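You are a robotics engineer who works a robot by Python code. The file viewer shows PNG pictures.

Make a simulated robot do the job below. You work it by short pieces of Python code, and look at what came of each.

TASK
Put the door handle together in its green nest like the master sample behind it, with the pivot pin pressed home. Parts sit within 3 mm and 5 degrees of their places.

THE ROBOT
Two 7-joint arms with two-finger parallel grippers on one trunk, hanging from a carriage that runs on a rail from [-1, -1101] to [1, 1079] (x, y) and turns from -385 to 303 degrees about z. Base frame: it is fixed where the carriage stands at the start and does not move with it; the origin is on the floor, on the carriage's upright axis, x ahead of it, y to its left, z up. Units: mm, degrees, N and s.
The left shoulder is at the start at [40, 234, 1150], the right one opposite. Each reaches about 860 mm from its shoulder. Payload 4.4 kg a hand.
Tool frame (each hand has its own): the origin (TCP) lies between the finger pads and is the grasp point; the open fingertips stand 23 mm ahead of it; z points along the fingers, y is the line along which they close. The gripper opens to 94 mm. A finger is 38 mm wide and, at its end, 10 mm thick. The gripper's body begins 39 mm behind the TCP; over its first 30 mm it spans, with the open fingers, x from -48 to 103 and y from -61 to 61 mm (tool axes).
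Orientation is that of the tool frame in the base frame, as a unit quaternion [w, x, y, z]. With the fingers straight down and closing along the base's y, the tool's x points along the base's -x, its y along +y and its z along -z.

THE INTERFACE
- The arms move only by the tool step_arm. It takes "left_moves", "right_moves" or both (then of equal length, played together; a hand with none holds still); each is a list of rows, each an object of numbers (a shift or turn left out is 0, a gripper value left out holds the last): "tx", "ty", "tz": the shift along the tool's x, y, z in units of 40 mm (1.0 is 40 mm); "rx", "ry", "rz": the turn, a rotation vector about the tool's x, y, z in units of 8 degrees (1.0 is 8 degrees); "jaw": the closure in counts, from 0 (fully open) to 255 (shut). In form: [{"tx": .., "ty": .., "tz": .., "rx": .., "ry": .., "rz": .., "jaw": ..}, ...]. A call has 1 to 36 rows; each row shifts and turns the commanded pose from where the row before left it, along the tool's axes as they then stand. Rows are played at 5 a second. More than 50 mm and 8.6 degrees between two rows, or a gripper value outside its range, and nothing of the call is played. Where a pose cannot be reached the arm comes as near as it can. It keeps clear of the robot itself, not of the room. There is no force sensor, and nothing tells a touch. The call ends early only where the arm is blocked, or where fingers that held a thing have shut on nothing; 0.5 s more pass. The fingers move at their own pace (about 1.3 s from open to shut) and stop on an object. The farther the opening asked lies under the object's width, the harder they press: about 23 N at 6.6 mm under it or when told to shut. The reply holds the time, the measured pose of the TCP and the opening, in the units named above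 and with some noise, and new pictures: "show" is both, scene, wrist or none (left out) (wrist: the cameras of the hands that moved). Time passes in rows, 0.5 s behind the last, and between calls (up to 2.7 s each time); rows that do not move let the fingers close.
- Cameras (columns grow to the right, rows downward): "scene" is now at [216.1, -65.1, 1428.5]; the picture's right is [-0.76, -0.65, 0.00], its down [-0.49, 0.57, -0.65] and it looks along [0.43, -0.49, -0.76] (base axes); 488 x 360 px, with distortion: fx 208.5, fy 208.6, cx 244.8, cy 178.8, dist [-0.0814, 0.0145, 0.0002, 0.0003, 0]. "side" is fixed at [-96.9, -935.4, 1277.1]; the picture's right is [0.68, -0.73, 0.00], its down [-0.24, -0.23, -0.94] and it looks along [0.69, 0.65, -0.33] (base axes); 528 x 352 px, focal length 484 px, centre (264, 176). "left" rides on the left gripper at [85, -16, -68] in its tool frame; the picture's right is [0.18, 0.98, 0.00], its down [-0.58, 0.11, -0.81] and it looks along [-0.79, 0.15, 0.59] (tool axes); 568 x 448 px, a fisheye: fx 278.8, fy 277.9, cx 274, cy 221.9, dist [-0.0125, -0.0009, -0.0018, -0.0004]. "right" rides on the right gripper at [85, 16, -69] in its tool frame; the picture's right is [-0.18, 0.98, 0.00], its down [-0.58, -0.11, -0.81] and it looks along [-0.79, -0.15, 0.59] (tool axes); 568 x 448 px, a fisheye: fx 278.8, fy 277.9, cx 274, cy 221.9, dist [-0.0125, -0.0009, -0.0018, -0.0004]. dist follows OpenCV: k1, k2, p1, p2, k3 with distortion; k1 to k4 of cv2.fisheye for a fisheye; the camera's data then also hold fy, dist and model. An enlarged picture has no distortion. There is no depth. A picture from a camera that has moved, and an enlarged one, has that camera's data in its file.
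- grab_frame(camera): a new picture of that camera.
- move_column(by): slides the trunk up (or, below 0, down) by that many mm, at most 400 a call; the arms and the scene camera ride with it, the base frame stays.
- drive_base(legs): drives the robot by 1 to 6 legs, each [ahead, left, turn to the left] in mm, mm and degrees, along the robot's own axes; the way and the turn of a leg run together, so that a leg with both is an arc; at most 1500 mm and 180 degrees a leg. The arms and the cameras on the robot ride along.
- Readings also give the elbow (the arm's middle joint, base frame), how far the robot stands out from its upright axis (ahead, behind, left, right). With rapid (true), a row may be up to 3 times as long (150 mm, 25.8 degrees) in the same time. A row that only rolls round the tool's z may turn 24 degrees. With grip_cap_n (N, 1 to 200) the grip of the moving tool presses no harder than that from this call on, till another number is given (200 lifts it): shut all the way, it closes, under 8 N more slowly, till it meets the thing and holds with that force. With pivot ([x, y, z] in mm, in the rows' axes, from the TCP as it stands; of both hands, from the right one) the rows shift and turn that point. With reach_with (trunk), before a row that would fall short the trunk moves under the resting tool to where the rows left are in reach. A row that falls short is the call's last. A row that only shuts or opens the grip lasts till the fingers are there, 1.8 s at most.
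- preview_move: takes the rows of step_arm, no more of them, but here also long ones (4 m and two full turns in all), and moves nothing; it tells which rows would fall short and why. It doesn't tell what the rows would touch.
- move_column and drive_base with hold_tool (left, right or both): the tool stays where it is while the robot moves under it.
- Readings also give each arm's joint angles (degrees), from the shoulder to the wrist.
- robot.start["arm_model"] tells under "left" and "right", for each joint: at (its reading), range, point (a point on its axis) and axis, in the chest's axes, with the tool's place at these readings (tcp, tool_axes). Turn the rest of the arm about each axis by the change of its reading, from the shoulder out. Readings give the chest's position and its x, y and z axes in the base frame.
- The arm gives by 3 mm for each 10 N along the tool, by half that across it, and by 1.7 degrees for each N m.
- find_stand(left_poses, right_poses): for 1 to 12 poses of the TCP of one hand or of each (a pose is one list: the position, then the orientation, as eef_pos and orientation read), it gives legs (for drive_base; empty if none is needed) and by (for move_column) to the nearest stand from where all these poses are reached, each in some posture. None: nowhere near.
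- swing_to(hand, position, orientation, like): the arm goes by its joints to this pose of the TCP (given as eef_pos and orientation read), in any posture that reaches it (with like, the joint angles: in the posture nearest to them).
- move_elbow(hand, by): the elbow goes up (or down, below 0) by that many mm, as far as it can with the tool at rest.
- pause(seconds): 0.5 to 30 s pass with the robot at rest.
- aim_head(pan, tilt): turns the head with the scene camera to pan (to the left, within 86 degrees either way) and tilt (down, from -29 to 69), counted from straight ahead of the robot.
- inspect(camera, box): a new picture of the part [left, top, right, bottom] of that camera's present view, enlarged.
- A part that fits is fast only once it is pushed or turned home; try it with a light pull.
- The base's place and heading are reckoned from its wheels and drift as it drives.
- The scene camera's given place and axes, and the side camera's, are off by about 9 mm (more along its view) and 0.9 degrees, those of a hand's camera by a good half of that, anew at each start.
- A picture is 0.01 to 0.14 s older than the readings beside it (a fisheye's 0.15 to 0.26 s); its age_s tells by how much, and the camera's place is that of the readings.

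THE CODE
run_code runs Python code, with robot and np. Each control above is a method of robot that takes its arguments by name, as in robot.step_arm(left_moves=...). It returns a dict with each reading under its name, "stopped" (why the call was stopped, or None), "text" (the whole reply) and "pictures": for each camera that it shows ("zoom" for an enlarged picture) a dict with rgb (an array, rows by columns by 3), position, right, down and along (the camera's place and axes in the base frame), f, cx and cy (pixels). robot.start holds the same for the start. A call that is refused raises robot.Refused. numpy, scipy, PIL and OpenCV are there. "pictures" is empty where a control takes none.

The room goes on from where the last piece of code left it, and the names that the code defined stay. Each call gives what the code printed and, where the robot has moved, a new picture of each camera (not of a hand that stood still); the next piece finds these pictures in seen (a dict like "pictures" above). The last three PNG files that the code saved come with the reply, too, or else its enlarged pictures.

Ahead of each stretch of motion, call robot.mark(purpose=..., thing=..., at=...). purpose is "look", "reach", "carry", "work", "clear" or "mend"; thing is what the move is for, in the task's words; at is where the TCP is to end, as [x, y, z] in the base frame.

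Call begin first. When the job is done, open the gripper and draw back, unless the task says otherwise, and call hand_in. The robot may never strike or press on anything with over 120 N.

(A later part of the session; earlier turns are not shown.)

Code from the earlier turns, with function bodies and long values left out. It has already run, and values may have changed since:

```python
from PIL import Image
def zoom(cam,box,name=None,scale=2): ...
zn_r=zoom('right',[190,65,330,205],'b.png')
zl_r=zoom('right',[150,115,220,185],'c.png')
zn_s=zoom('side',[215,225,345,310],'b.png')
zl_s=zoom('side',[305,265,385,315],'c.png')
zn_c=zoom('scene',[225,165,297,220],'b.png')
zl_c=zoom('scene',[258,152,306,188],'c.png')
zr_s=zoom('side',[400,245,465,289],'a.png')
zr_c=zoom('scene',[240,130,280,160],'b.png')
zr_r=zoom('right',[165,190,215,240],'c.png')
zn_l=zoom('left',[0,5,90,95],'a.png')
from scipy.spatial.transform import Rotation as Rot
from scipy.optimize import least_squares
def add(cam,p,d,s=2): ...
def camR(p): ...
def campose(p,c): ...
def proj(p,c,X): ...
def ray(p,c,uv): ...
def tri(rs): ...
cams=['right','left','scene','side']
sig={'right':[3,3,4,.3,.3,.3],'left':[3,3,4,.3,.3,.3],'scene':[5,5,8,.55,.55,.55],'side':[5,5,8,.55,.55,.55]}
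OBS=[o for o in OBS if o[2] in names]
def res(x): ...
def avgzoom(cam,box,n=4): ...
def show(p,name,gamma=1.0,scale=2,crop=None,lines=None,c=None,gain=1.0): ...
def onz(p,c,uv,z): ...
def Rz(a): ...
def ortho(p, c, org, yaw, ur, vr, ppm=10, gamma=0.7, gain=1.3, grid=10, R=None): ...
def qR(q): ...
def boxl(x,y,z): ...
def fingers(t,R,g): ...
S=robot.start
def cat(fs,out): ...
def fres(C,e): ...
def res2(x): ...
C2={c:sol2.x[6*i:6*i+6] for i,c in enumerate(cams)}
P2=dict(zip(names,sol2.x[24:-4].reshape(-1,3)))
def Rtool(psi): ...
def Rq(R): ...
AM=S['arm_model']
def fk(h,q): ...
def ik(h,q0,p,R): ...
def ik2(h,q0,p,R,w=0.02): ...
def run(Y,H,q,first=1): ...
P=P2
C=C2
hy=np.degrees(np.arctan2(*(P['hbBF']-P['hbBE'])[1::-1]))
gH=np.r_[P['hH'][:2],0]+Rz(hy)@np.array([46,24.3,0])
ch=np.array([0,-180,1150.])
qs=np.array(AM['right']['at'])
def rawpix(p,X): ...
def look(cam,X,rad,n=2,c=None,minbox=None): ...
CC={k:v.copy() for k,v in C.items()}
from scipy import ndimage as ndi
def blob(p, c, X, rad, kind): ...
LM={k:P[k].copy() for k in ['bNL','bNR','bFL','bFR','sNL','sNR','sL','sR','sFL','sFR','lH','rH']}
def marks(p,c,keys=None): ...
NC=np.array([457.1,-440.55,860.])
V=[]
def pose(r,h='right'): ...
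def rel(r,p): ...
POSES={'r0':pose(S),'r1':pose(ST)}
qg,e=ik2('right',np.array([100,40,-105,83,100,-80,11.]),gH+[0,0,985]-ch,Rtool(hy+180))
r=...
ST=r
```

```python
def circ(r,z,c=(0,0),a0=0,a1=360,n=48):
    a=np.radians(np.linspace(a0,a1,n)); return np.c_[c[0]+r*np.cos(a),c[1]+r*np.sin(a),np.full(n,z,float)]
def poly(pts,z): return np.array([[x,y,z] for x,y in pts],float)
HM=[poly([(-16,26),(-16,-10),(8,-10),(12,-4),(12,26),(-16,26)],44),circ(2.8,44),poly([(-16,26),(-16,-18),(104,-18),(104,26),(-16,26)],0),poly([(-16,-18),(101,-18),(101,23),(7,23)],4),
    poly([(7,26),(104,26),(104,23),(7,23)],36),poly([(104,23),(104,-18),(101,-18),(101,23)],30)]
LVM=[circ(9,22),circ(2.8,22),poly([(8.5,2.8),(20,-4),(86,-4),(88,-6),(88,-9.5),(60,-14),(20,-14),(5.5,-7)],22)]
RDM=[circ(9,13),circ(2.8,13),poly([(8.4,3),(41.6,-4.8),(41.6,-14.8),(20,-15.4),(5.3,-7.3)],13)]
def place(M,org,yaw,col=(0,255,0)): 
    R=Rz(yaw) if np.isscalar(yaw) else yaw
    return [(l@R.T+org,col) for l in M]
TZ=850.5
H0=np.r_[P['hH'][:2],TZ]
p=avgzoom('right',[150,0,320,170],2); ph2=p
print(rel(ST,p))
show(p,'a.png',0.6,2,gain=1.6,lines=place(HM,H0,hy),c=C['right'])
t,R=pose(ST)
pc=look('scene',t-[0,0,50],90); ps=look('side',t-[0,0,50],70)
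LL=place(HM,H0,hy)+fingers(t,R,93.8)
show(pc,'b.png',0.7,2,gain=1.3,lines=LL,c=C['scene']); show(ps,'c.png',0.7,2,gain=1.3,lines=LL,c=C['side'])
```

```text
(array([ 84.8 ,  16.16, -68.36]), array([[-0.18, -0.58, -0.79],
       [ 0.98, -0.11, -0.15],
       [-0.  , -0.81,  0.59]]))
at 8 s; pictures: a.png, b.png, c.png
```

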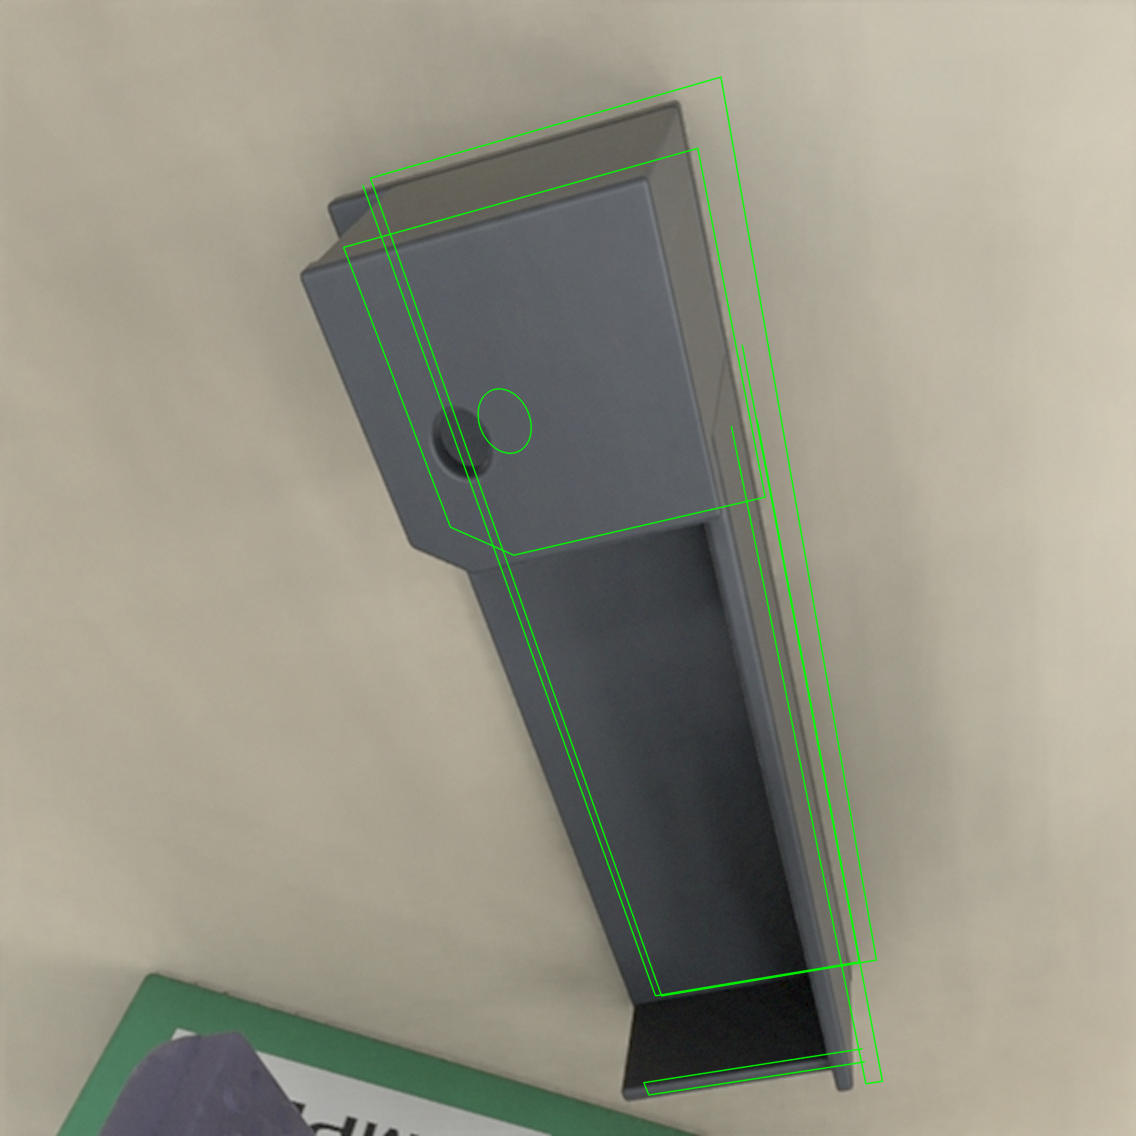

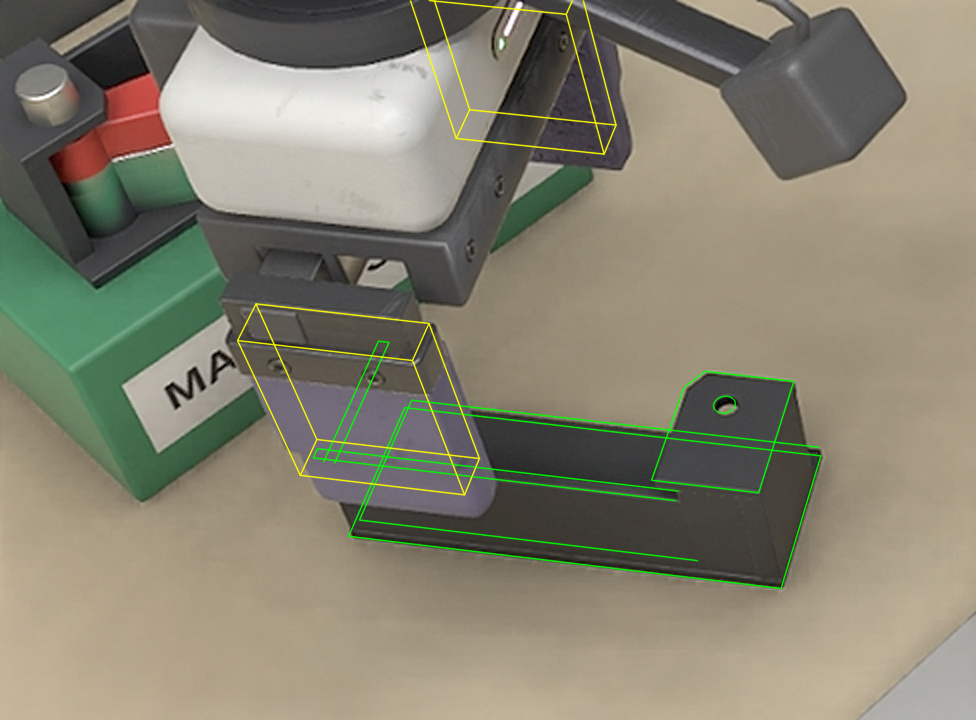

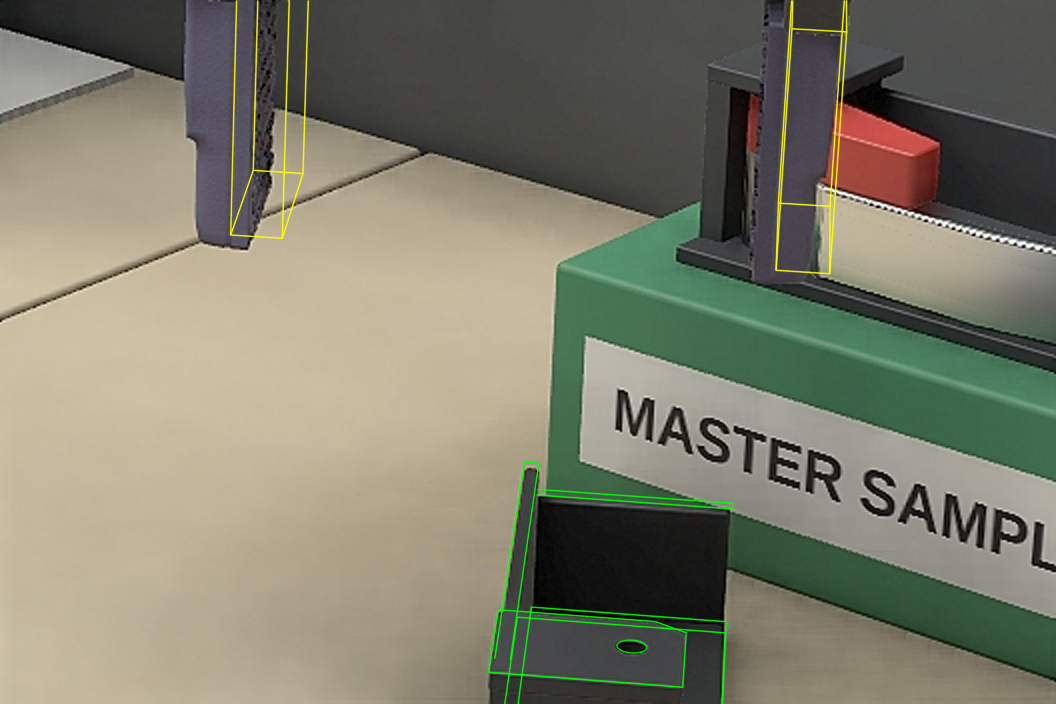

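```python
POSES['r2']=pose(ST)
OB=[]  # view, cam, pic, point, uv, sigma
vn={'right':'r0','left':'l0','scene':'c0','side':'s'}
for c,p,k,uv in OBS:
    if k not in LM and not k.startswith('mr') and not k.startswith('ml') and k not in('lT','lKo'): OB.append((vn[c],c,p,k,uv,1.0))
for nm,c,p,m in V:
    for k,uv in m.items(): OB.append((nm,c,p,k,uv,0.6))
for k,uv in dict(hBE=(646,177),hFE=(300,275),hC1=(412,546),hC2=(468,572),hBI=(722,519),hH=(463,443),hbBE=(679,100),htBF=(854,1090),heF=(622,1101)).items(): OB.append(('r2','right',ph2,k,np.array(uv)/2,2.0))
for X,rad in ((LM['rH'],25),(LM['bFL'],25)):
    p=look('right',X,rad); c_=C['right'].copy(); c_[:3]+=np.array([-7,0,0])@camR(p)+np.array([-7,0,0])@POSES['r2'][1].T@camR(p)
    m=marks(p,c_,['rH','bFL']); print(m)
    for k,uv in m.items(): OB.append(('r2','right',p,k,uv,1.5))
pn=sorted({o[3] for o in OB}); vs=sorted({o[0] for o in OB}-{'s'})
pic0={o[0]:o[2] for o in OB}
TC0=np.array([85,16,-69.]); RC0=rel(ST,ph2)[1]; u,_,vt=np.linalg.svd(RC0); RC0=u@vt
def unpack(x):
    Cm={c:x[6*i:6*i+6] for i,c in enumerate(cams)}; D={v:x[24+6*i:30+6*i] for i,v in enumerate(vs)}; D['s']=np.zeros(6); j=24+6*len(vs)
    return Cm,D,x[j:j+6],x[j+6:j+10],dict(zip(pn,x[j+10:].reshape(-1,3)))
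from collections import defaultdict
G=defaultdict(list)
for o in OB: G[id(o[2])].append(o)
def res3(x):
    Cm,D,he,e,Q=unpack(x); r=[]
    for g in G.values():
        v,c,p=g[0][:3]; r.append(((np.atleast_2d(proj(p,Cm[c]+D[v],np.array([Q[o[3]] for o in g])))-np.array([o[4] for o in g]))/np.array([[o[5]] for o in g])).ravel())
    r+=[Cm[c]/np.array(sig[c])/1.5 for c in cams]+[D[v]/[.8,.8,.8,.12,.12,.12] for v in vs]
    r.append(fres({c:Cm[c]+D[vn[c]] for c in cams},e)*0.5); r.append((e-[0,19,0.5,50])/[.2,1,1,10])
    for v,(t,R) in POSES.items():
        o,Rc=campose(pic0[v],Cm['right']+D[v]); Rt=Rc@(RC0@Rot.from_rotvec(np.radians(he[3:])).as_matrix()).T
        r.append((o-Rt@(TC0+he[:3])-t)/0.6); r.append(np.degrees(Rot.from_matrix(Rt@R.T).as_rotvec())/0.12)
    for grp in (['bNL','bNR','bFL','bFR'],['sNL','sNR','sL','sR','sFL','sFR'],['gbNL','gbNR','hbBE','hbBF','hbFE']):
        z=np.array([Q[k][2] for k in grp]); r.append((z-z.mean())/0.1)
    return np.concatenate(r)
Ci=[]
for c in cams:
    cc=C[c].copy(); cc[:3]+=np.array([7,0,0])@camR(pic0[vn[c]]); Ci.append(cc)
x0=np.r_[np.concatenate(Ci),np.zeros(6*len(vs)),[-9,0,5,0,0,0],[0,19,.5,50],np.concatenate([P[k]+[7,0,0] for k in pn])]
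import time; tt=time.time()
sol3=least_squares(res3,x0,max_nfev=8); Cm,D,he,e,Q=unpack(sol3.x)
print(time.time()-tt,np.sqrt(np.mean(sol3.fun**2))); print(Cm); print(D); print(he,e)
for k in pn: print(k,Q[k],end='; ')
Image.new('RGB',(8,8)).save('a.png')
```

```text
{'rH': array([262.47, 447.92])}
{'bFL': array([247.15, 178.42])}
1.9109325408935547 0.3817597467027461
{'right': array([ 2.95,  2.9 , 10.95, -0.06,  0.02,  0.07]), 'left': array([-0.51,  0.78,  6.68,  0.42, -0.13, -0.45]), 'scene': array([-2.74, -7.14,  1.08,  0.32, -0.09, -0.22]), 'side': array([ 1.03, -5.13,  2.39,  0.22, -0.18, -0.15])}
{'c0': array([ 0.02, -0.01,  0.48,  0.01,  0.01, -0.01]), 'c1': array([-0.05, -0.07, -0.48, -0.  , -0.01,  0.  ]), 'l0': array([-0.72,  0.09,  0.79,  0.03, -0.01,  0.02]), 'l1': array([ 0.71, -0.07, -0.67,  0.  , -0.  , -0.05]), 'r0': array([-0.38,  0.74,  0.36,  0.01, -0.08, -0.  ]), 'r1': array([ 0.76,  0.32, -0.43, -0.07,  0.01,  0.04]), 'r2': array([-0.29, -0.97,  0.27,  0.06,  0.08, -0.03]), 's': array([0., 0., 0., 0., 0., 0.])}
[-10.28   0.34   5.47   0.     0.1    0.07] [-0.   18.84  1.04 51.69]
bFL [ 506.18 -359.6   861.4 ]; bFR [ 506.33 -521.29  861.4 ]; bNL [ 424.35 -359.71  861.38]; bNR [ 424.45 -521.37  861.39]; gFL [ 480.83 -255.43  895.76]; gFR [ 480.71 -286.58  896.14]; gNL [ 449.45 -255.2   895.81]; gNR [ 449.51 -286.6   895.66]; gbFL [ 480.31 -254.87  851.55]; gbNL [ 449.45 -255.3   850.8 ]; gbNR [ 449.42 -286.43  850.81]; hBE [ 563.62 -457.85  894.71]; hBI [ 586.35 -442.82  894.83]; hC1 [ 602.8  -474.45  894.8 ]; hC2 [ 603.1  -467.63  894.58]; hFE [ 583.01 -487.44  894.75]; hH [ 590.75 -470.72  894.97]; hbBE [ 563.46 -457.96  850.83]; hbBF [ 663.54 -392.43  850.82]; hbFE [ 587.76 -494.22  850.81]; heF [ 686.41 -428.66  880.  ]; htBF [ 662.8  -392.75  886.12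]; lH [ 491.83 -605.15  872.59]; lKi [ 481.53 -587.76  871.96]; lM [ 459.36 -551.49  872.71]; mBI [ 775.93 -408.42  954.64]; mFE [ 740.64 -380.88  954.42]; mP [ 750.25 -396.38  964.65]; mbFF [ 732.98 -499.98  911.09]; mtBF [ 776.09 -499.63  946.01]; mtFE [ 732.84 -380.6   914.16]; pFL [ 514.63 -350.97  860.16]; pFR [ 515.07 -529.77  859.93]; pNL [ 415.91 -351.01  859.78]; pNR [ 416.25 -529.68  859.78]; pin [ 464.88 -270.92  906.2 ]; rH [ 631.33 -621.18  863.64]; rK [ 629.8  -646.25  863.13]; rTb [ 650.58 -658.68  863.02]; rTf [ 641.91 -664.69  863.2 ]; sFL [ 495.29 -396.48  867.99]; sFR [ 495.46 -484.33  867.97]; sL [ 465.16 -372.37  868.  ]; sNL [ 435.07 -396.54  867.98]; sNR [ 435.2  -484.39  867.98]; sR [ 465.3  -508.53  868.01];
at 8 s; pictures: a.png
```

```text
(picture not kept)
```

```python
TZ=850.8
for k in LM: LM[k]=Q[k].copy()
CC={c:Cm[c].copy() for c in cams}; CC['scene']=Cm['scene']+D['c1']; CC['left']=Cm['left']+D['l1']
TC=TC0+he[:3]; RC=RC0@Rot.from_rotvec(np.radians(he[3:])).as_matrix()
NC=np.mean([Q[k] for k in LM if k[0] in 'bs'],0); NC[2]=TZ+10; print(NC)
CMD=[np.array([gH[0],gH[1],985.]),Rtool(hy+180)]
def jaw(g): return int(np.clip(round(255*(1-g/94.)),0,255))
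def rows_for(ps,start=None):
    t,R=start or CMD; rows=[]
    for p,Rn,g in ps:
        d=R.T@(p-t)/40; w=np.degrees(Rot.from_matrix(R.T@Rn).as_rotvec())/8
        row=dict(zip(['tx','ty','tz','rx','ry','rz'],[round(float(v),5) for v in np.r_[d,w]]))
        if g is not None: row['jaw']=jaw(g)
        rows.append(row); t,R=p,Rn
    return rows
def yaw_of(R): return np.degrees(np.arctan2(R[1,0],R[0,0]))%360
def play(ps,**kw):
    global ST
    r=robot.step_arm(right_moves=rows_for(ps),**kw); ST=r
    CMD[0],CMD[1]=np.array(ps[-1][0],float),ps[-1][1]
    t,R=pose(r)
    print('rows',len(ps),'t',r['time_s'],'stopped',r['stopped'],'pos',t,'err',t-CMD[0],'rot err',np.degrees(Rot.from_matrix(R@CMD[1].T).as_rotvec()),'gap',r['right_finger_gap'],'q',r['right_joint angles'],'elbow',r['right_elbow'],'chest',r['chest position'])
    if r['stopped']: print(r['text'])
    return r
def ease(s): s=np.clip(s,0,1); return s*s*(3-2*s)
def bez(pts,s):
    pts=[np.array(p,float) for p in pts]
    while len(pts)>1: pts=[a*(1-s)+b*s for a,b in zip(pts[:-1],pts[1:])]
    return pts[0]
def path(ctrl,n,dyaw=0,g=None,yawspan=(0,1),gspan=None,g0=None,Rend=None,mix=0.75):
    # Bezier from the commanded pose; dyaw about the base's z
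    pts=[CMD[0]]+list(ctrl); out=[]
    Re=Rz(dyaw)@CMD[1]; fix=Rot.from_matrix(Re.T@Rend).as_rotvec() if Rend is not None else np.zeros(3)
    for i in range(1,n+1):
        u=i/n; s=mix*ease(u)+(1-mix)*u
        v=np.clip((u-yawspan[0])/(yawspan[1]-yawspan[0]),0,1); v=.5*ease(v)+.5*v
        gg=g
        if gspan: gg=g0+(g-g0)*np.clip((u-gspan[0])/(gspan[1]-gspan[0]),0,1)
        out.append((bez(pts,s),Rz(dyaw*v)@CMD[1]@Rot.from_rotvec(fix*v).as_matrix(),gg))
    return out
H0=np.r_[Q['hH'][:2],TZ]; hy=np.degrees(np.arctan2(*(Q['hbBF']-Q['hbBE'])[1::-1]))
gH=H0+Rz(hy)@np.array([39,24.2,13+23]); print(hy,gH)
robot.mark(purpose='reach',thing='door handle housing',at=gH.round(1).tolist())
play(path([gH+[0,0,70],gH+[0,0,45],gH],9,g=28,Rend=Rtool(hy+180)))
p=avgzoom('right',[130,40,370,280],2); ph3=p
show(p,'a.png',0.6,2,gain=1.6,lines=place(HM,H0,hy),c=CC['right'])
```

```text
[ 465.28 -440.46  860.8 ]
33.2146864231912 [ 610.12 -429.11  886.8 ]
rows 9 t 9.9 stopped None pos [ 608.5 -427.8  885.7] err [-1.62  1.31 -1.1 ] rot err [-0.07  0.22 -0.11] gap 28.3 q [88.2, 37.4, -103.9, 79.9, 91.4, -75.1, 9.5] elbow [358.0, -622.4, 1131.4] chest [0.5, -182.4, 1150.3]
at 10 s; pictures: scene, right, side, a.png
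```

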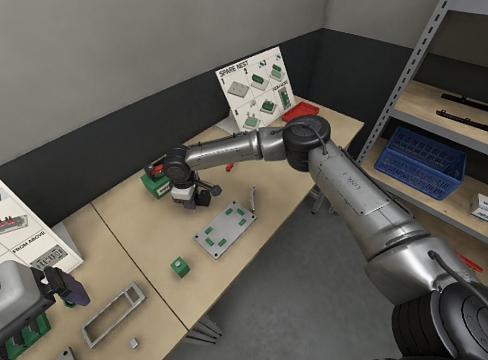

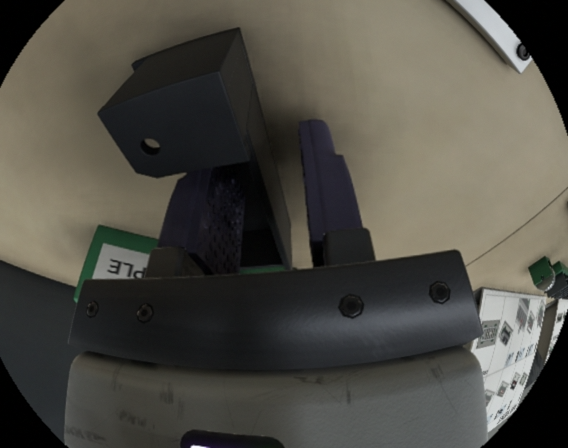

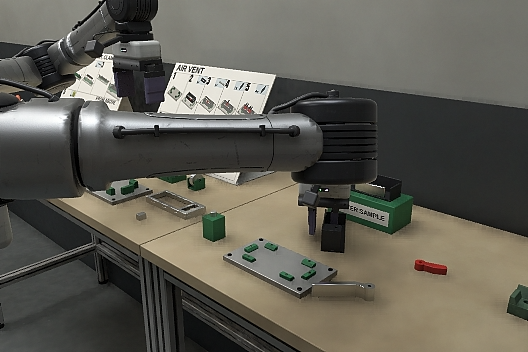

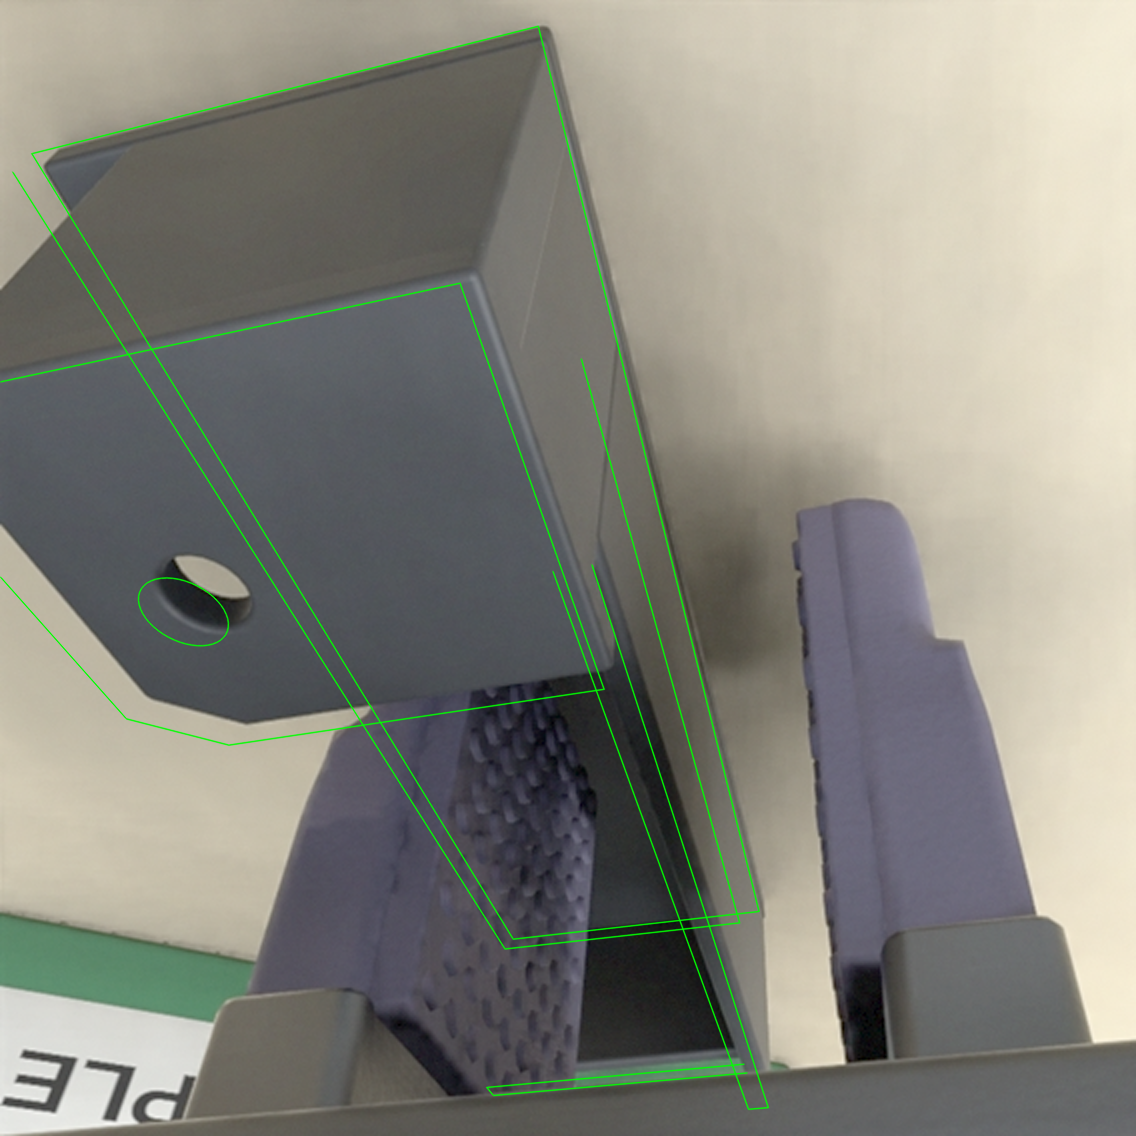

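```python
ph3=avgzoom('right',[85,20,335,270],2); POSES['r3']=pose(ST)
pb3=look('right',LM['bFL'],22); print(marks(pb3,CC['right'],['bFL']))
t,R=pose(ST)
tgt=CMD[0]+np.array([1.2,-1.0,0.5])
play([(tgt,CMD[1],14),(tgt,CMD[1],0),(tgt,CMD[1],0)])
p=avgzoom('right',[85,20,335,270],2); ph4=p
def toolpic(p):
    q=dict(p); q['position']=TC; q['right'],q['down'],q['along']=RC.T; return q
Z6=np.zeros(6)
t,R=pose(ST)
show(toolpic(p),'a.png',0.6,2,gain=1.6,lines=place(HM,(H0-t)@R,R.T@Rz(hy)),c=Z6)
```

```text
{'bFL': array([384.73, 376.05])}
rows 3 t 11.0 stopped None pos [ 611.9 -429.6  887.8] err [0.58 0.51 0.5 ] rot err [-0.07  0.22 -0.11] gap 2.3 q [88.1, 37.2, -103.8, 79.2, 91.5, -75.2, 9.0] elbow [355.6, -616.2, 1131.3] chest [0.6, -182.4, 1150.3]
at 11 s; pictures: scene, right, side, a.png
```

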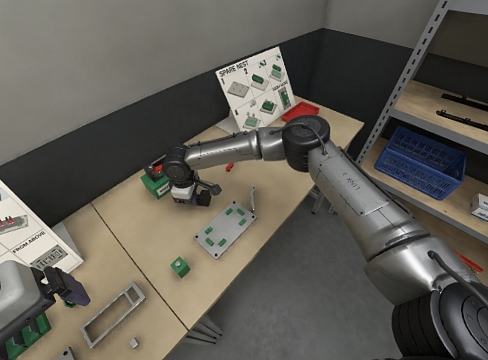

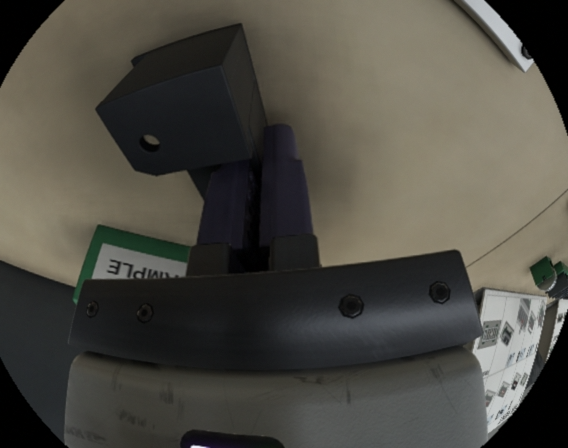

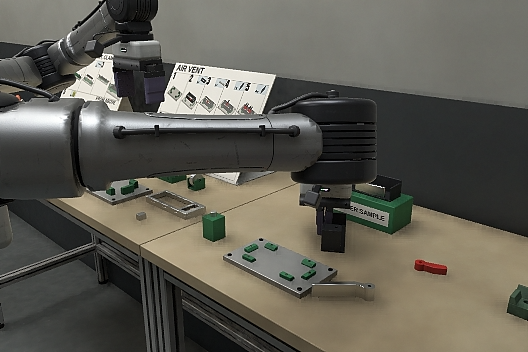

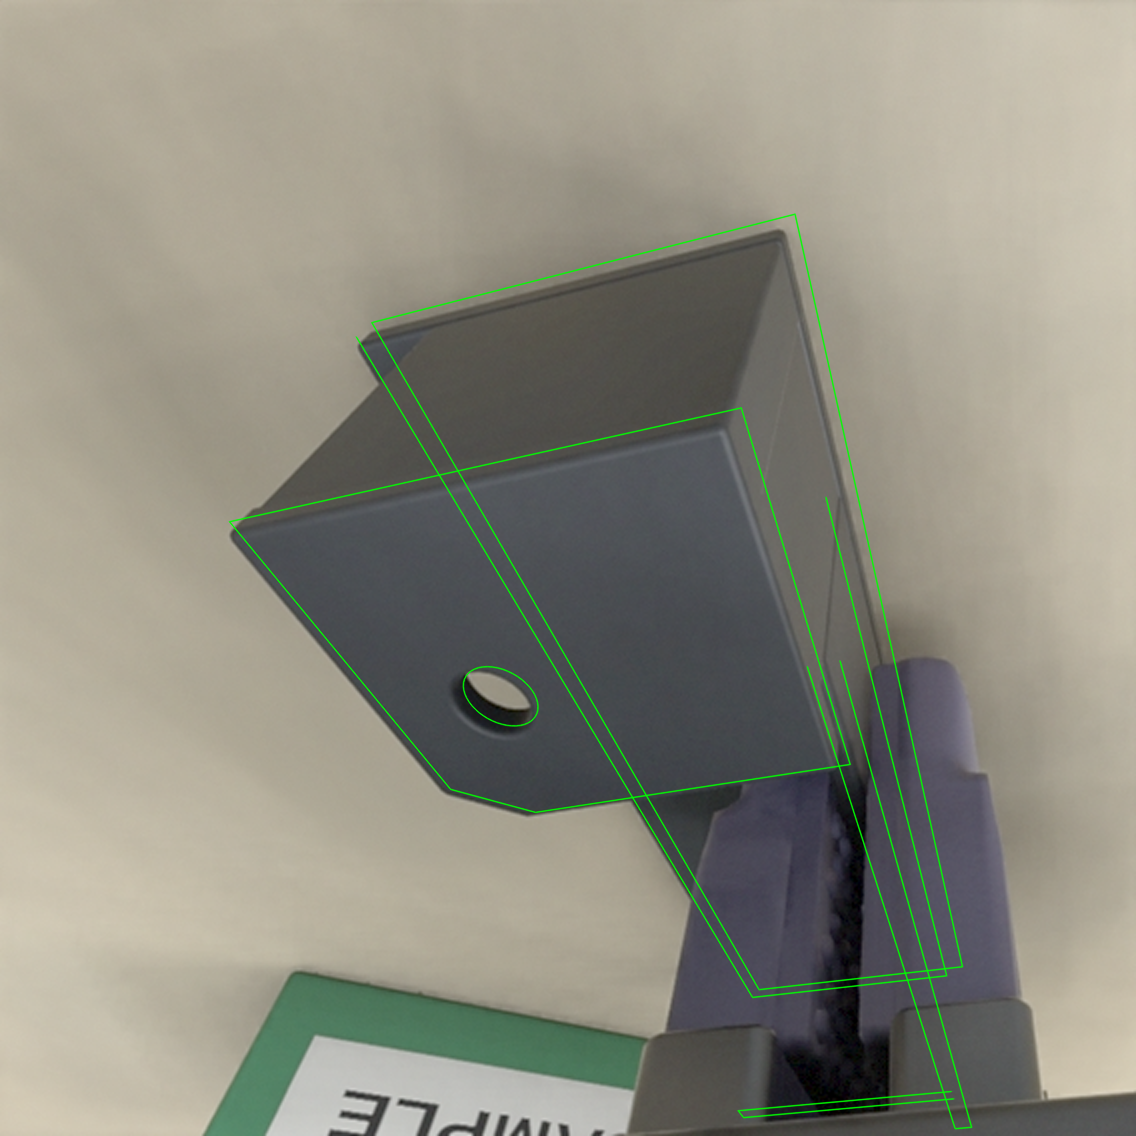

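```python
HP={k:(Q[k]-H0)@Rz(hy) for k in Q if k[0]=='h'}
def fitpose(p,c,pts,uvs,org,R,prior=(3,3,3,1,1,1)):
    def f(x):
        Rn=Rot.from_rotvec(np.radians(x[3:])).as_matrix()@R
        return np.r_[(proj(p,c,np.array(pts)@Rn.T+org+x[:3])-np.array(uvs)).ravel(),x/np.array(prior)]
    s=least_squares(f,np.zeros(6)); print('fit',s.x,'rms',np.sqrt(np.mean(s.fun[:-6]**2)).round(2))
    return org+s.x[:3],Rot.from_rotvec(np.radians(s.x[3:])).as_matrix()@R
d=dict(hBE=(725,427),hFE=(228,535),hC1=(443,793),hC2=(528,816),hBI=(836,768),hH=(494,701),hbBE=(782,228),hbFE=(370,332))
oH,RH=fitpose(toolpic(ph4),Z6,[HP[k] for k in d],[np.array(v)/2 for v in d.values()],(H0-CMD[0])@CMD[1],CMD[1].T@Rz(hy),prior=(3,3,3,.15,.15,.15))
print(oH)
HM=[poly([(-15.6,25.7),(-15.6,-9.7),(8,-9.7),(12,-4),(12,25.7),(-15.6,25.7)],44),circ(2.8,44),poly([(-15.6,25.7),(-15.6,-17.9),(104,-17.9),(104,25.7),(-15.6,25.7)],0),poly([(-15.6,-17.9),(101,-17.9),(101,22.7),(7,22.7)],4),
    poly([(7,25.7),(104,25.7),(104,22.7),(7,22.7)],35.5),poly([(104,22.7),(104,-17.9),(101,-17.9),(101,22.7)],29.5)]
HN=NC-Rz(-90)@np.array([44.2,3.9,0]); print(HN)
Rt=Rtool(90); tN=HN-Rt@oH; print(tN)
robot.mark(purpose='carry',thing='door handle housing into its green nest',at=tN.round(1).tolist())
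play(path([CMD[0]+[0,0,65],(CMD[0]+tN)/2+[0,0,55],tN+[0,0,60],tN+[0,0,14]],22,dyaw=90-(hy+180),yawspan=(0.08,0.97),Rend=Rt))
p=avgzoom('right',[60,0,340,280],2); ph5=p; POSES['r5']=pose(ST)
print(marks(p,CC['right'],['bNL','bFL','sL','sNL','sFL']))
show(toolpic(p),'a.png',0.6,2,gain=1.3,lines=place(HM,oH,RH),c=Z6)
```

```text
fit [ 0.31 -1.24  0.7  -0.   -0.06  0.11] rms 0.87
[ 39.77 -23.95  37.2 ]
[ 461.38 -396.26  860.8 ]
[ 485.33 -436.03  898.  ]
rows 22 t 15.9 stopped None pos [ 485.1 -435.4  912.9] err [-0.23  0.63  0.9 ] rot err [0.08 0.08 0.  ] gap 2.3 q [93.5, 51.8, -106.4, 110.8, 87.3, -76.5, 149.2] elbow [297.2, -689.7, 1150.8] chest [0.4, -181.5, 1146.4]
{'bNL': array([276.35, 251.85]), 'bFL': array([507.79, 178.18]), 'sL': array([397.21, 274.84]), 'sFL': array([495.42, 334.73])}
at 16 s; pictures: scene, right, side, a.png
```

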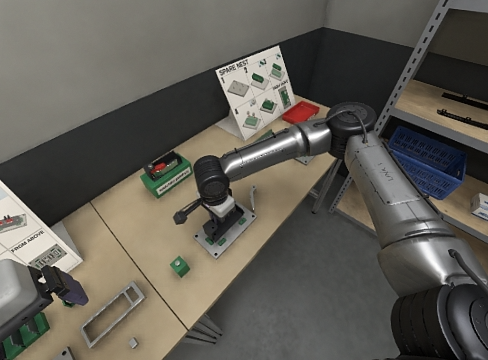

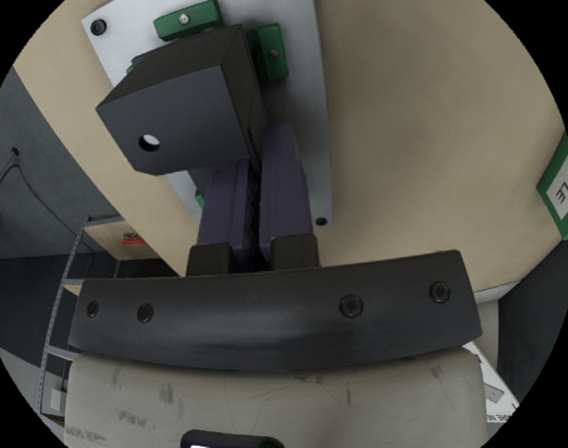

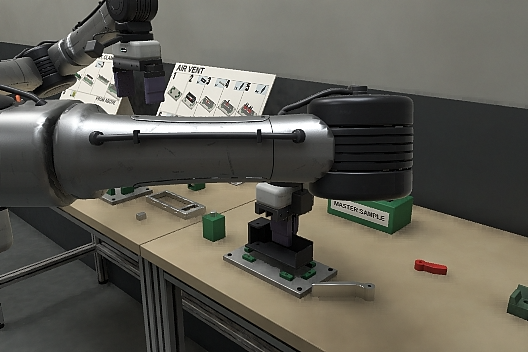

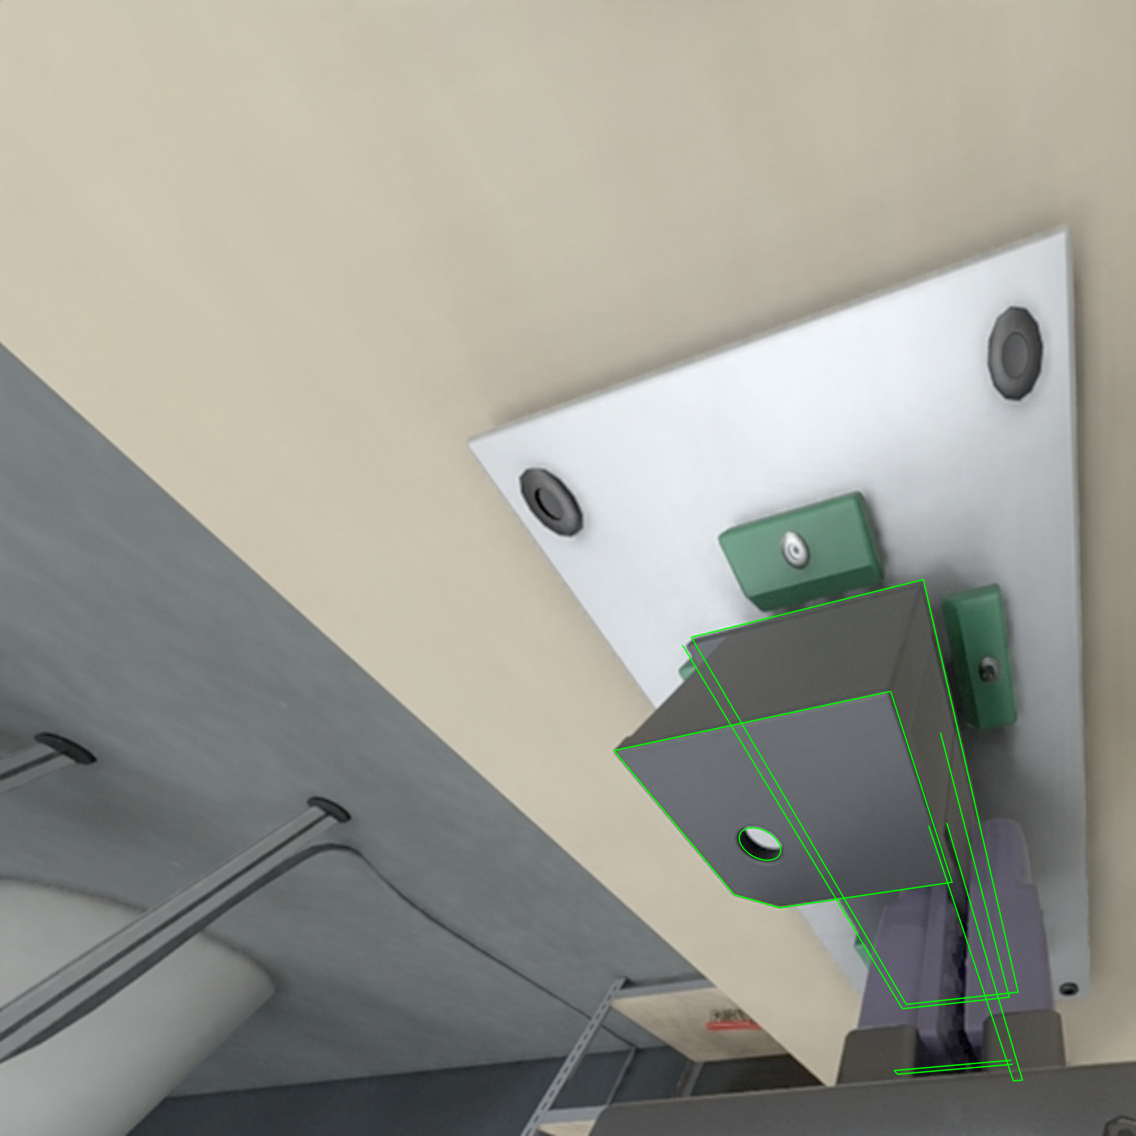

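```python
def wpic(p,t,R):
    q=dict(p); q['position']=t+R@TC; q['right'],q['down'],q['along']=(R@RC).T; return q
RAW=dict(S['pictures']['right'])
def rlook(X,rad,t=None,R=None,n=1,minh=12):
    t=CMD[0] if t is None else t; R=CMD[1] if R is None else R
    q=wpic(RAW,t,R); uv=rawpix(q,X)[0]; h=max(minh,q['f']*rad/np.linalg.norm(X-q['position']))
    if not(0<uv[0]<568 and 0<uv[1]<300): return None
    box=[max(0,uv[0]-h),max(0,uv[1]-h),min(568,uv[0]+h),min(448,uv[1]+h)]
    return wpic(avgzoom('right',[int(round(b)) for b in box],n),t,R)
LOC=[]
def locate(keys=None,srot=0.15,verbose=True):
    t,R=CMD; ob=[]
    for k in keys or [k for k in LM if k[0] in 'bs']:
        p=rlook(LM[k],14)
        if p is None: continue
        m=marks(p,Z6,[k])
        if m: ob.append((k,p,m[k]))
    tr,Rr=pose(ST)
    def f(x):
        Rn=Rot.from_rotvec(np.radians(x[3:])).as_matrix()@R; r=[]
        for k,p,uv in ob:
            q=wpic(p,t+x[:3],Rn); o,d=ray(q,Z6,uv); r.append(np.cross(LM[k]-o,d)/0.15)
        return np.r_[np.concatenate(r),x[:3]/3,np.degrees(Rot.from_matrix(Rn@Rr.T).as_rotvec())/srot]
    s=least_squares(f,np.zeros(6),loss='soft_l1')
    if verbose: print('locate: true-cmd',s.x,{k:round(float(np.linalg.norm(s.fun[3*i:3*i+3])*.15),2) for i,(k,_,_) in enumerate(ob)})
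    LOC.append((t.copy(),R.copy(),tr,Rr,ob))
    return t+s.x[:3],Rot.from_rotvec(np.radians(s.x[3:])).as_matrix()@R
def recal(cam):
    ob=[]
    for X in (NC+[0,50,0],NC-[0,50,0]):
        p=look(cam,X,62)
        if p is not None: ob+=[(k,p,uv) for k,uv in marks(p,CC[cam],[k for k in LM if k[0] in 'bs']).items()]
    def f(x):
        r=[]
        for k,p,uv in ob:
            o,d=ray(p,Cm[cam]+x,uv); r.append(np.cross(LM[k]-o,d)/0.12)
        return np.r_[np.concatenate(r),x/[1,1,1,.15,.15,.15]]
    s=least_squares(f,np.zeros(6),loss='soft_l1'); CC[cam]=Cm[cam]+s.x
    print('recal',cam,s.x,len(ob),np.sqrt(np.mean(s.fun[:-6]**2)*3).round(2)*.12)
t,R=locate()
print('housing origin',t+R@oH-HN,'rot',np.degrees(Rot.from_matrix(R@RH@Rz(-90).T).as_rotvec()))
recal('scene'); recal('left')
LL=place(HM,t+R@oH,R@RH)
show(look('side',NC+[0,0,25],70),'a.png',0.7,2,gain=1.3,lines=LL,c=CC['side'])
show(look('scene',NC+[0,0,25],75),'b.png',0.7,2,gain=1.3,lines=LL,c=CC['scene'])
```

```text
locate: true-cmd [0.37 2.16 2.06 0.07 0.11 0.  ] {'bNL': 0.06, 'bFR': 0.01, 'sL': 0.11, 'sFL': 0.06}
housing origin [ 0.3   2.2  16.15] rot [ 0.02  0.11 -0.11]
recal scene [-0.26 -0.1  -0.47  0.01 -0.01 -0.04] 6 0.0912
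recal left [-0.12 -0.04 -0.83  0.03 -0.01  0.01] 10 0.0612
at 16 s; pictures: a.png, b.png
```

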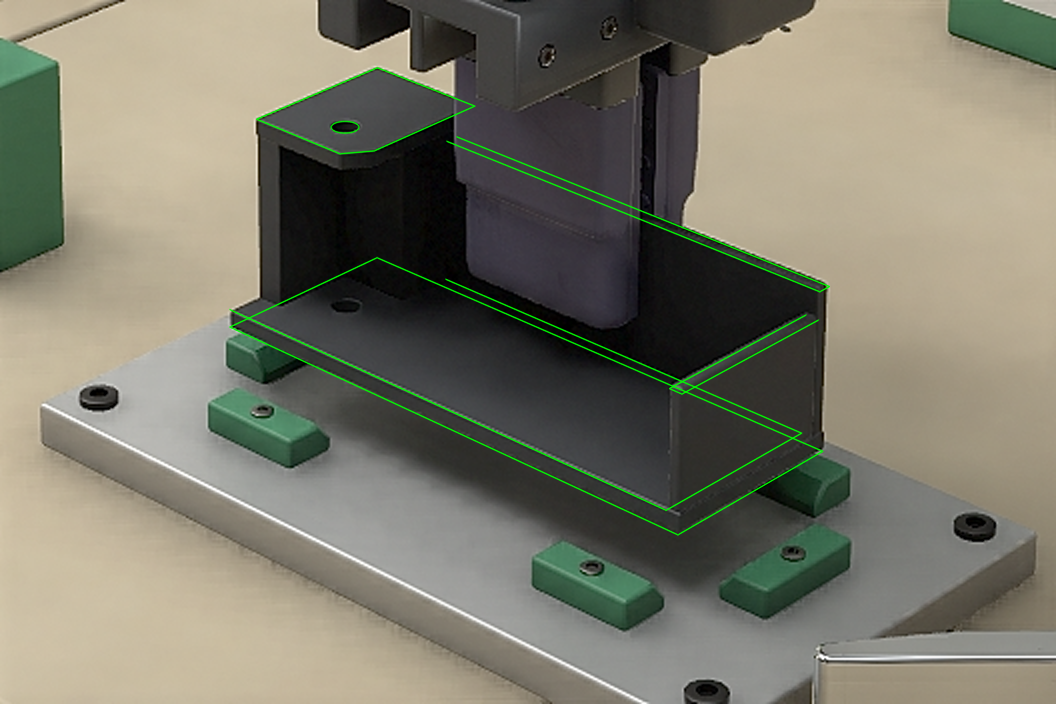

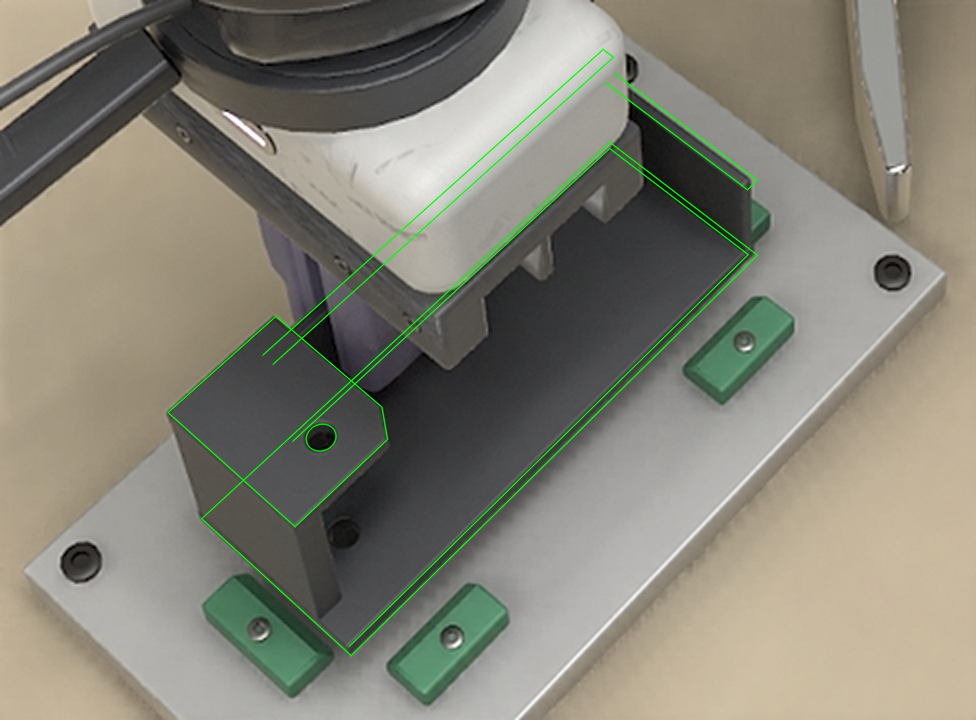

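```python
c0=CMD[0]+[-0.3,-2.2,0]
robot.mark(purpose='carry',thing='door handle housing into its green nest',at=(c0-[0,0,16.5]).round(1).tolist())
play(path([c0-[0,0,3],c0-[0,0,6],c0-[0,0,16.5]],6,dyaw=0.1))
t,R=locate()
print('housing origin',t+R@oH-HN,'rot',np.degrees(Rot.from_matrix(R@RH@Rz(-90).T).as_rotvec()))
LL=place(HM,t+R@oH,R@RH)
show(look('side',NC+[0,0,20],65),'a.png',0.6,2,gain=1.5,lines=LL,c=CC['side'])
```

```text
rows 6 t 17.4 stopped None pos [ 484.8 -439.2  896.2] err [-0.23 -0.97  0.7 ] rot err [ 0.24  0.08 -0.1 ] gap 2.3 q [91.7, 51.9, -106.8, 110.3, 85.7, -75.0, 148.9] elbow [295.4, -692.6, 1147.4] chest [0.3, -181.7, 1146.7]
locate: true-cmd [ 0.38  1.72  3.26  0.13  0.08 -0.06] {'bNL': 0.05, 'bFR': 0.05, 'sL': 0.09, 'sFL': 0.1}
housing origin [ 0.   -0.41  0.88] rot [ 0.07  0.08 -0.07]
at 17 s; pictures: scene, right, side, a.png
```

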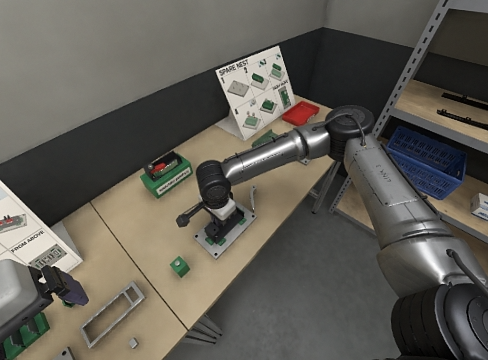

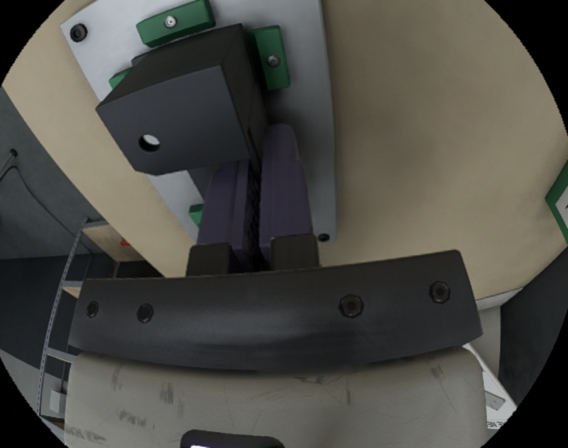

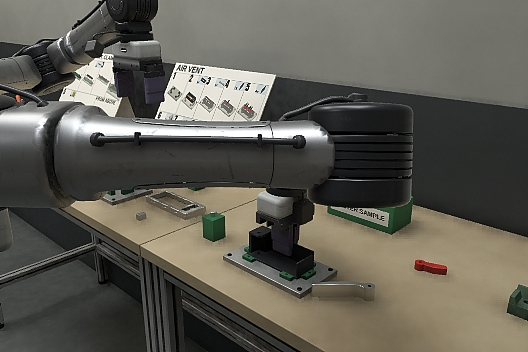

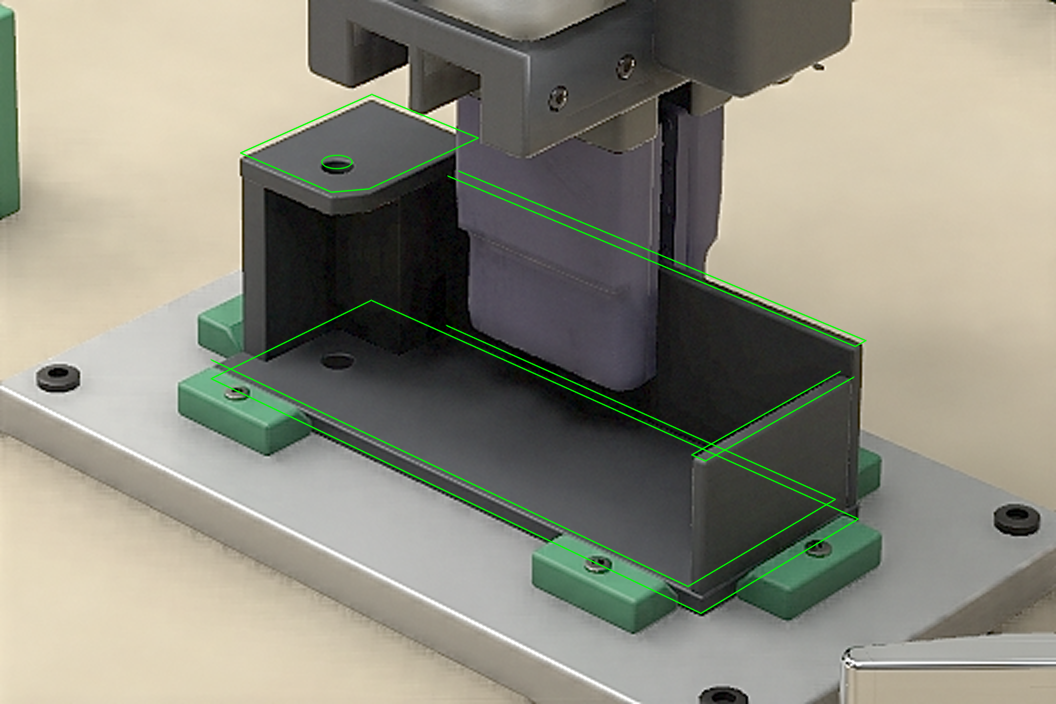

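```python
robot.mark(purpose='clear',thing='door handle housing',at=(CMD[0]+[0,0,40]).round(1).tolist())
play([(CMD[0],CMD[1],24)])
L0=np.r_[Q['lH'][:2],TZ]; ly=134.0
gL=L0+Rz(ly)@np.array([48,-9,5+23]); gLc=gL-[0.2,1.0,1.5]
robot.mark(purpose='reach',thing='chrome handle lever',at=gL.round(1).tolist())
ps=path([CMD[0]+[0,0,60],CMD[0]+[0,0,80],gLc+[0,0,95],gLc+[0,0,50],gLc+[0,0,35],gLc],16,dyaw=ly-yaw_of(CMD[1]),yawspan=(0.22,0.75),g=24)
for p_,R_,_ in ps: print(p_,round(yaw_of(R_)))
play(ps)
pl1=wpic(avgzoom('right',[170,70,370,270],2),*CMD)
show(pl1,'a.png',0.7,2,gain=1.3,lines=place(LVM,L0,ly),c=Z6)
hs1=look('side',NC+[0,0,20],65,4); show(hs1,'b.png',0.5,2,gain=2,lines=place(HM[:2],HN,-90),c=CC['side'])
```

```text
rows 1 t 18.2 stopped None pos [ 485.3 -437.4  896.6] err [0.27 0.83 1.1 ] rot err [ 0.24  0.08 -0.1 ] gap 23.9 q [91.6, 51.8, -106.9, 110.2, 85.6, -74.9, 148.9] elbow [296.8, -691.1, 1144.2] chest [0.4, -181.6, 1146.7]
[ 485.02 -438.26  903.82] 90
[ 484.94 -438.79  916.01] 90
[ 484.54 -441.26  929.65] 90
[ 483.5  -447.83  942.34] 92
[ 481.53 -460.19  952.04] 96
[ 478.64 -478.29  957.29] 101
[ 475.19 -499.96  957.41] 107
[ 471.73 -521.66  952.62] 114
[ 468.81 -539.97  943.94] 120
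[ 466.75 -552.92  932.9 ] 126
[ 465.55 -560.45  921.02] 131
[ 465.   -563.91  909.47] 134
[ 464.81 -565.08  898.89] 134
[ 464.77 -565.34  889.65] 134
[ 464.76 -565.37  882.19] 134
[ 464.76 -565.37  877.3 ] 134
rows 16 t 21.8 stopped None pos [ 464.5 -564.6  877.4] err [-0.26  0.77  0.1 ] rot err [0.  0.  0.1] gap 23.9 q [91.8, 67.4, -109.2, 108.8, 84.8, -73.2, 88.1] elbow [214.0, -751.8, 1135.9] chest [1.2, -182.4, 1141.6]
at 22 s; pictures: scene, right, side, a.png, b.png
```

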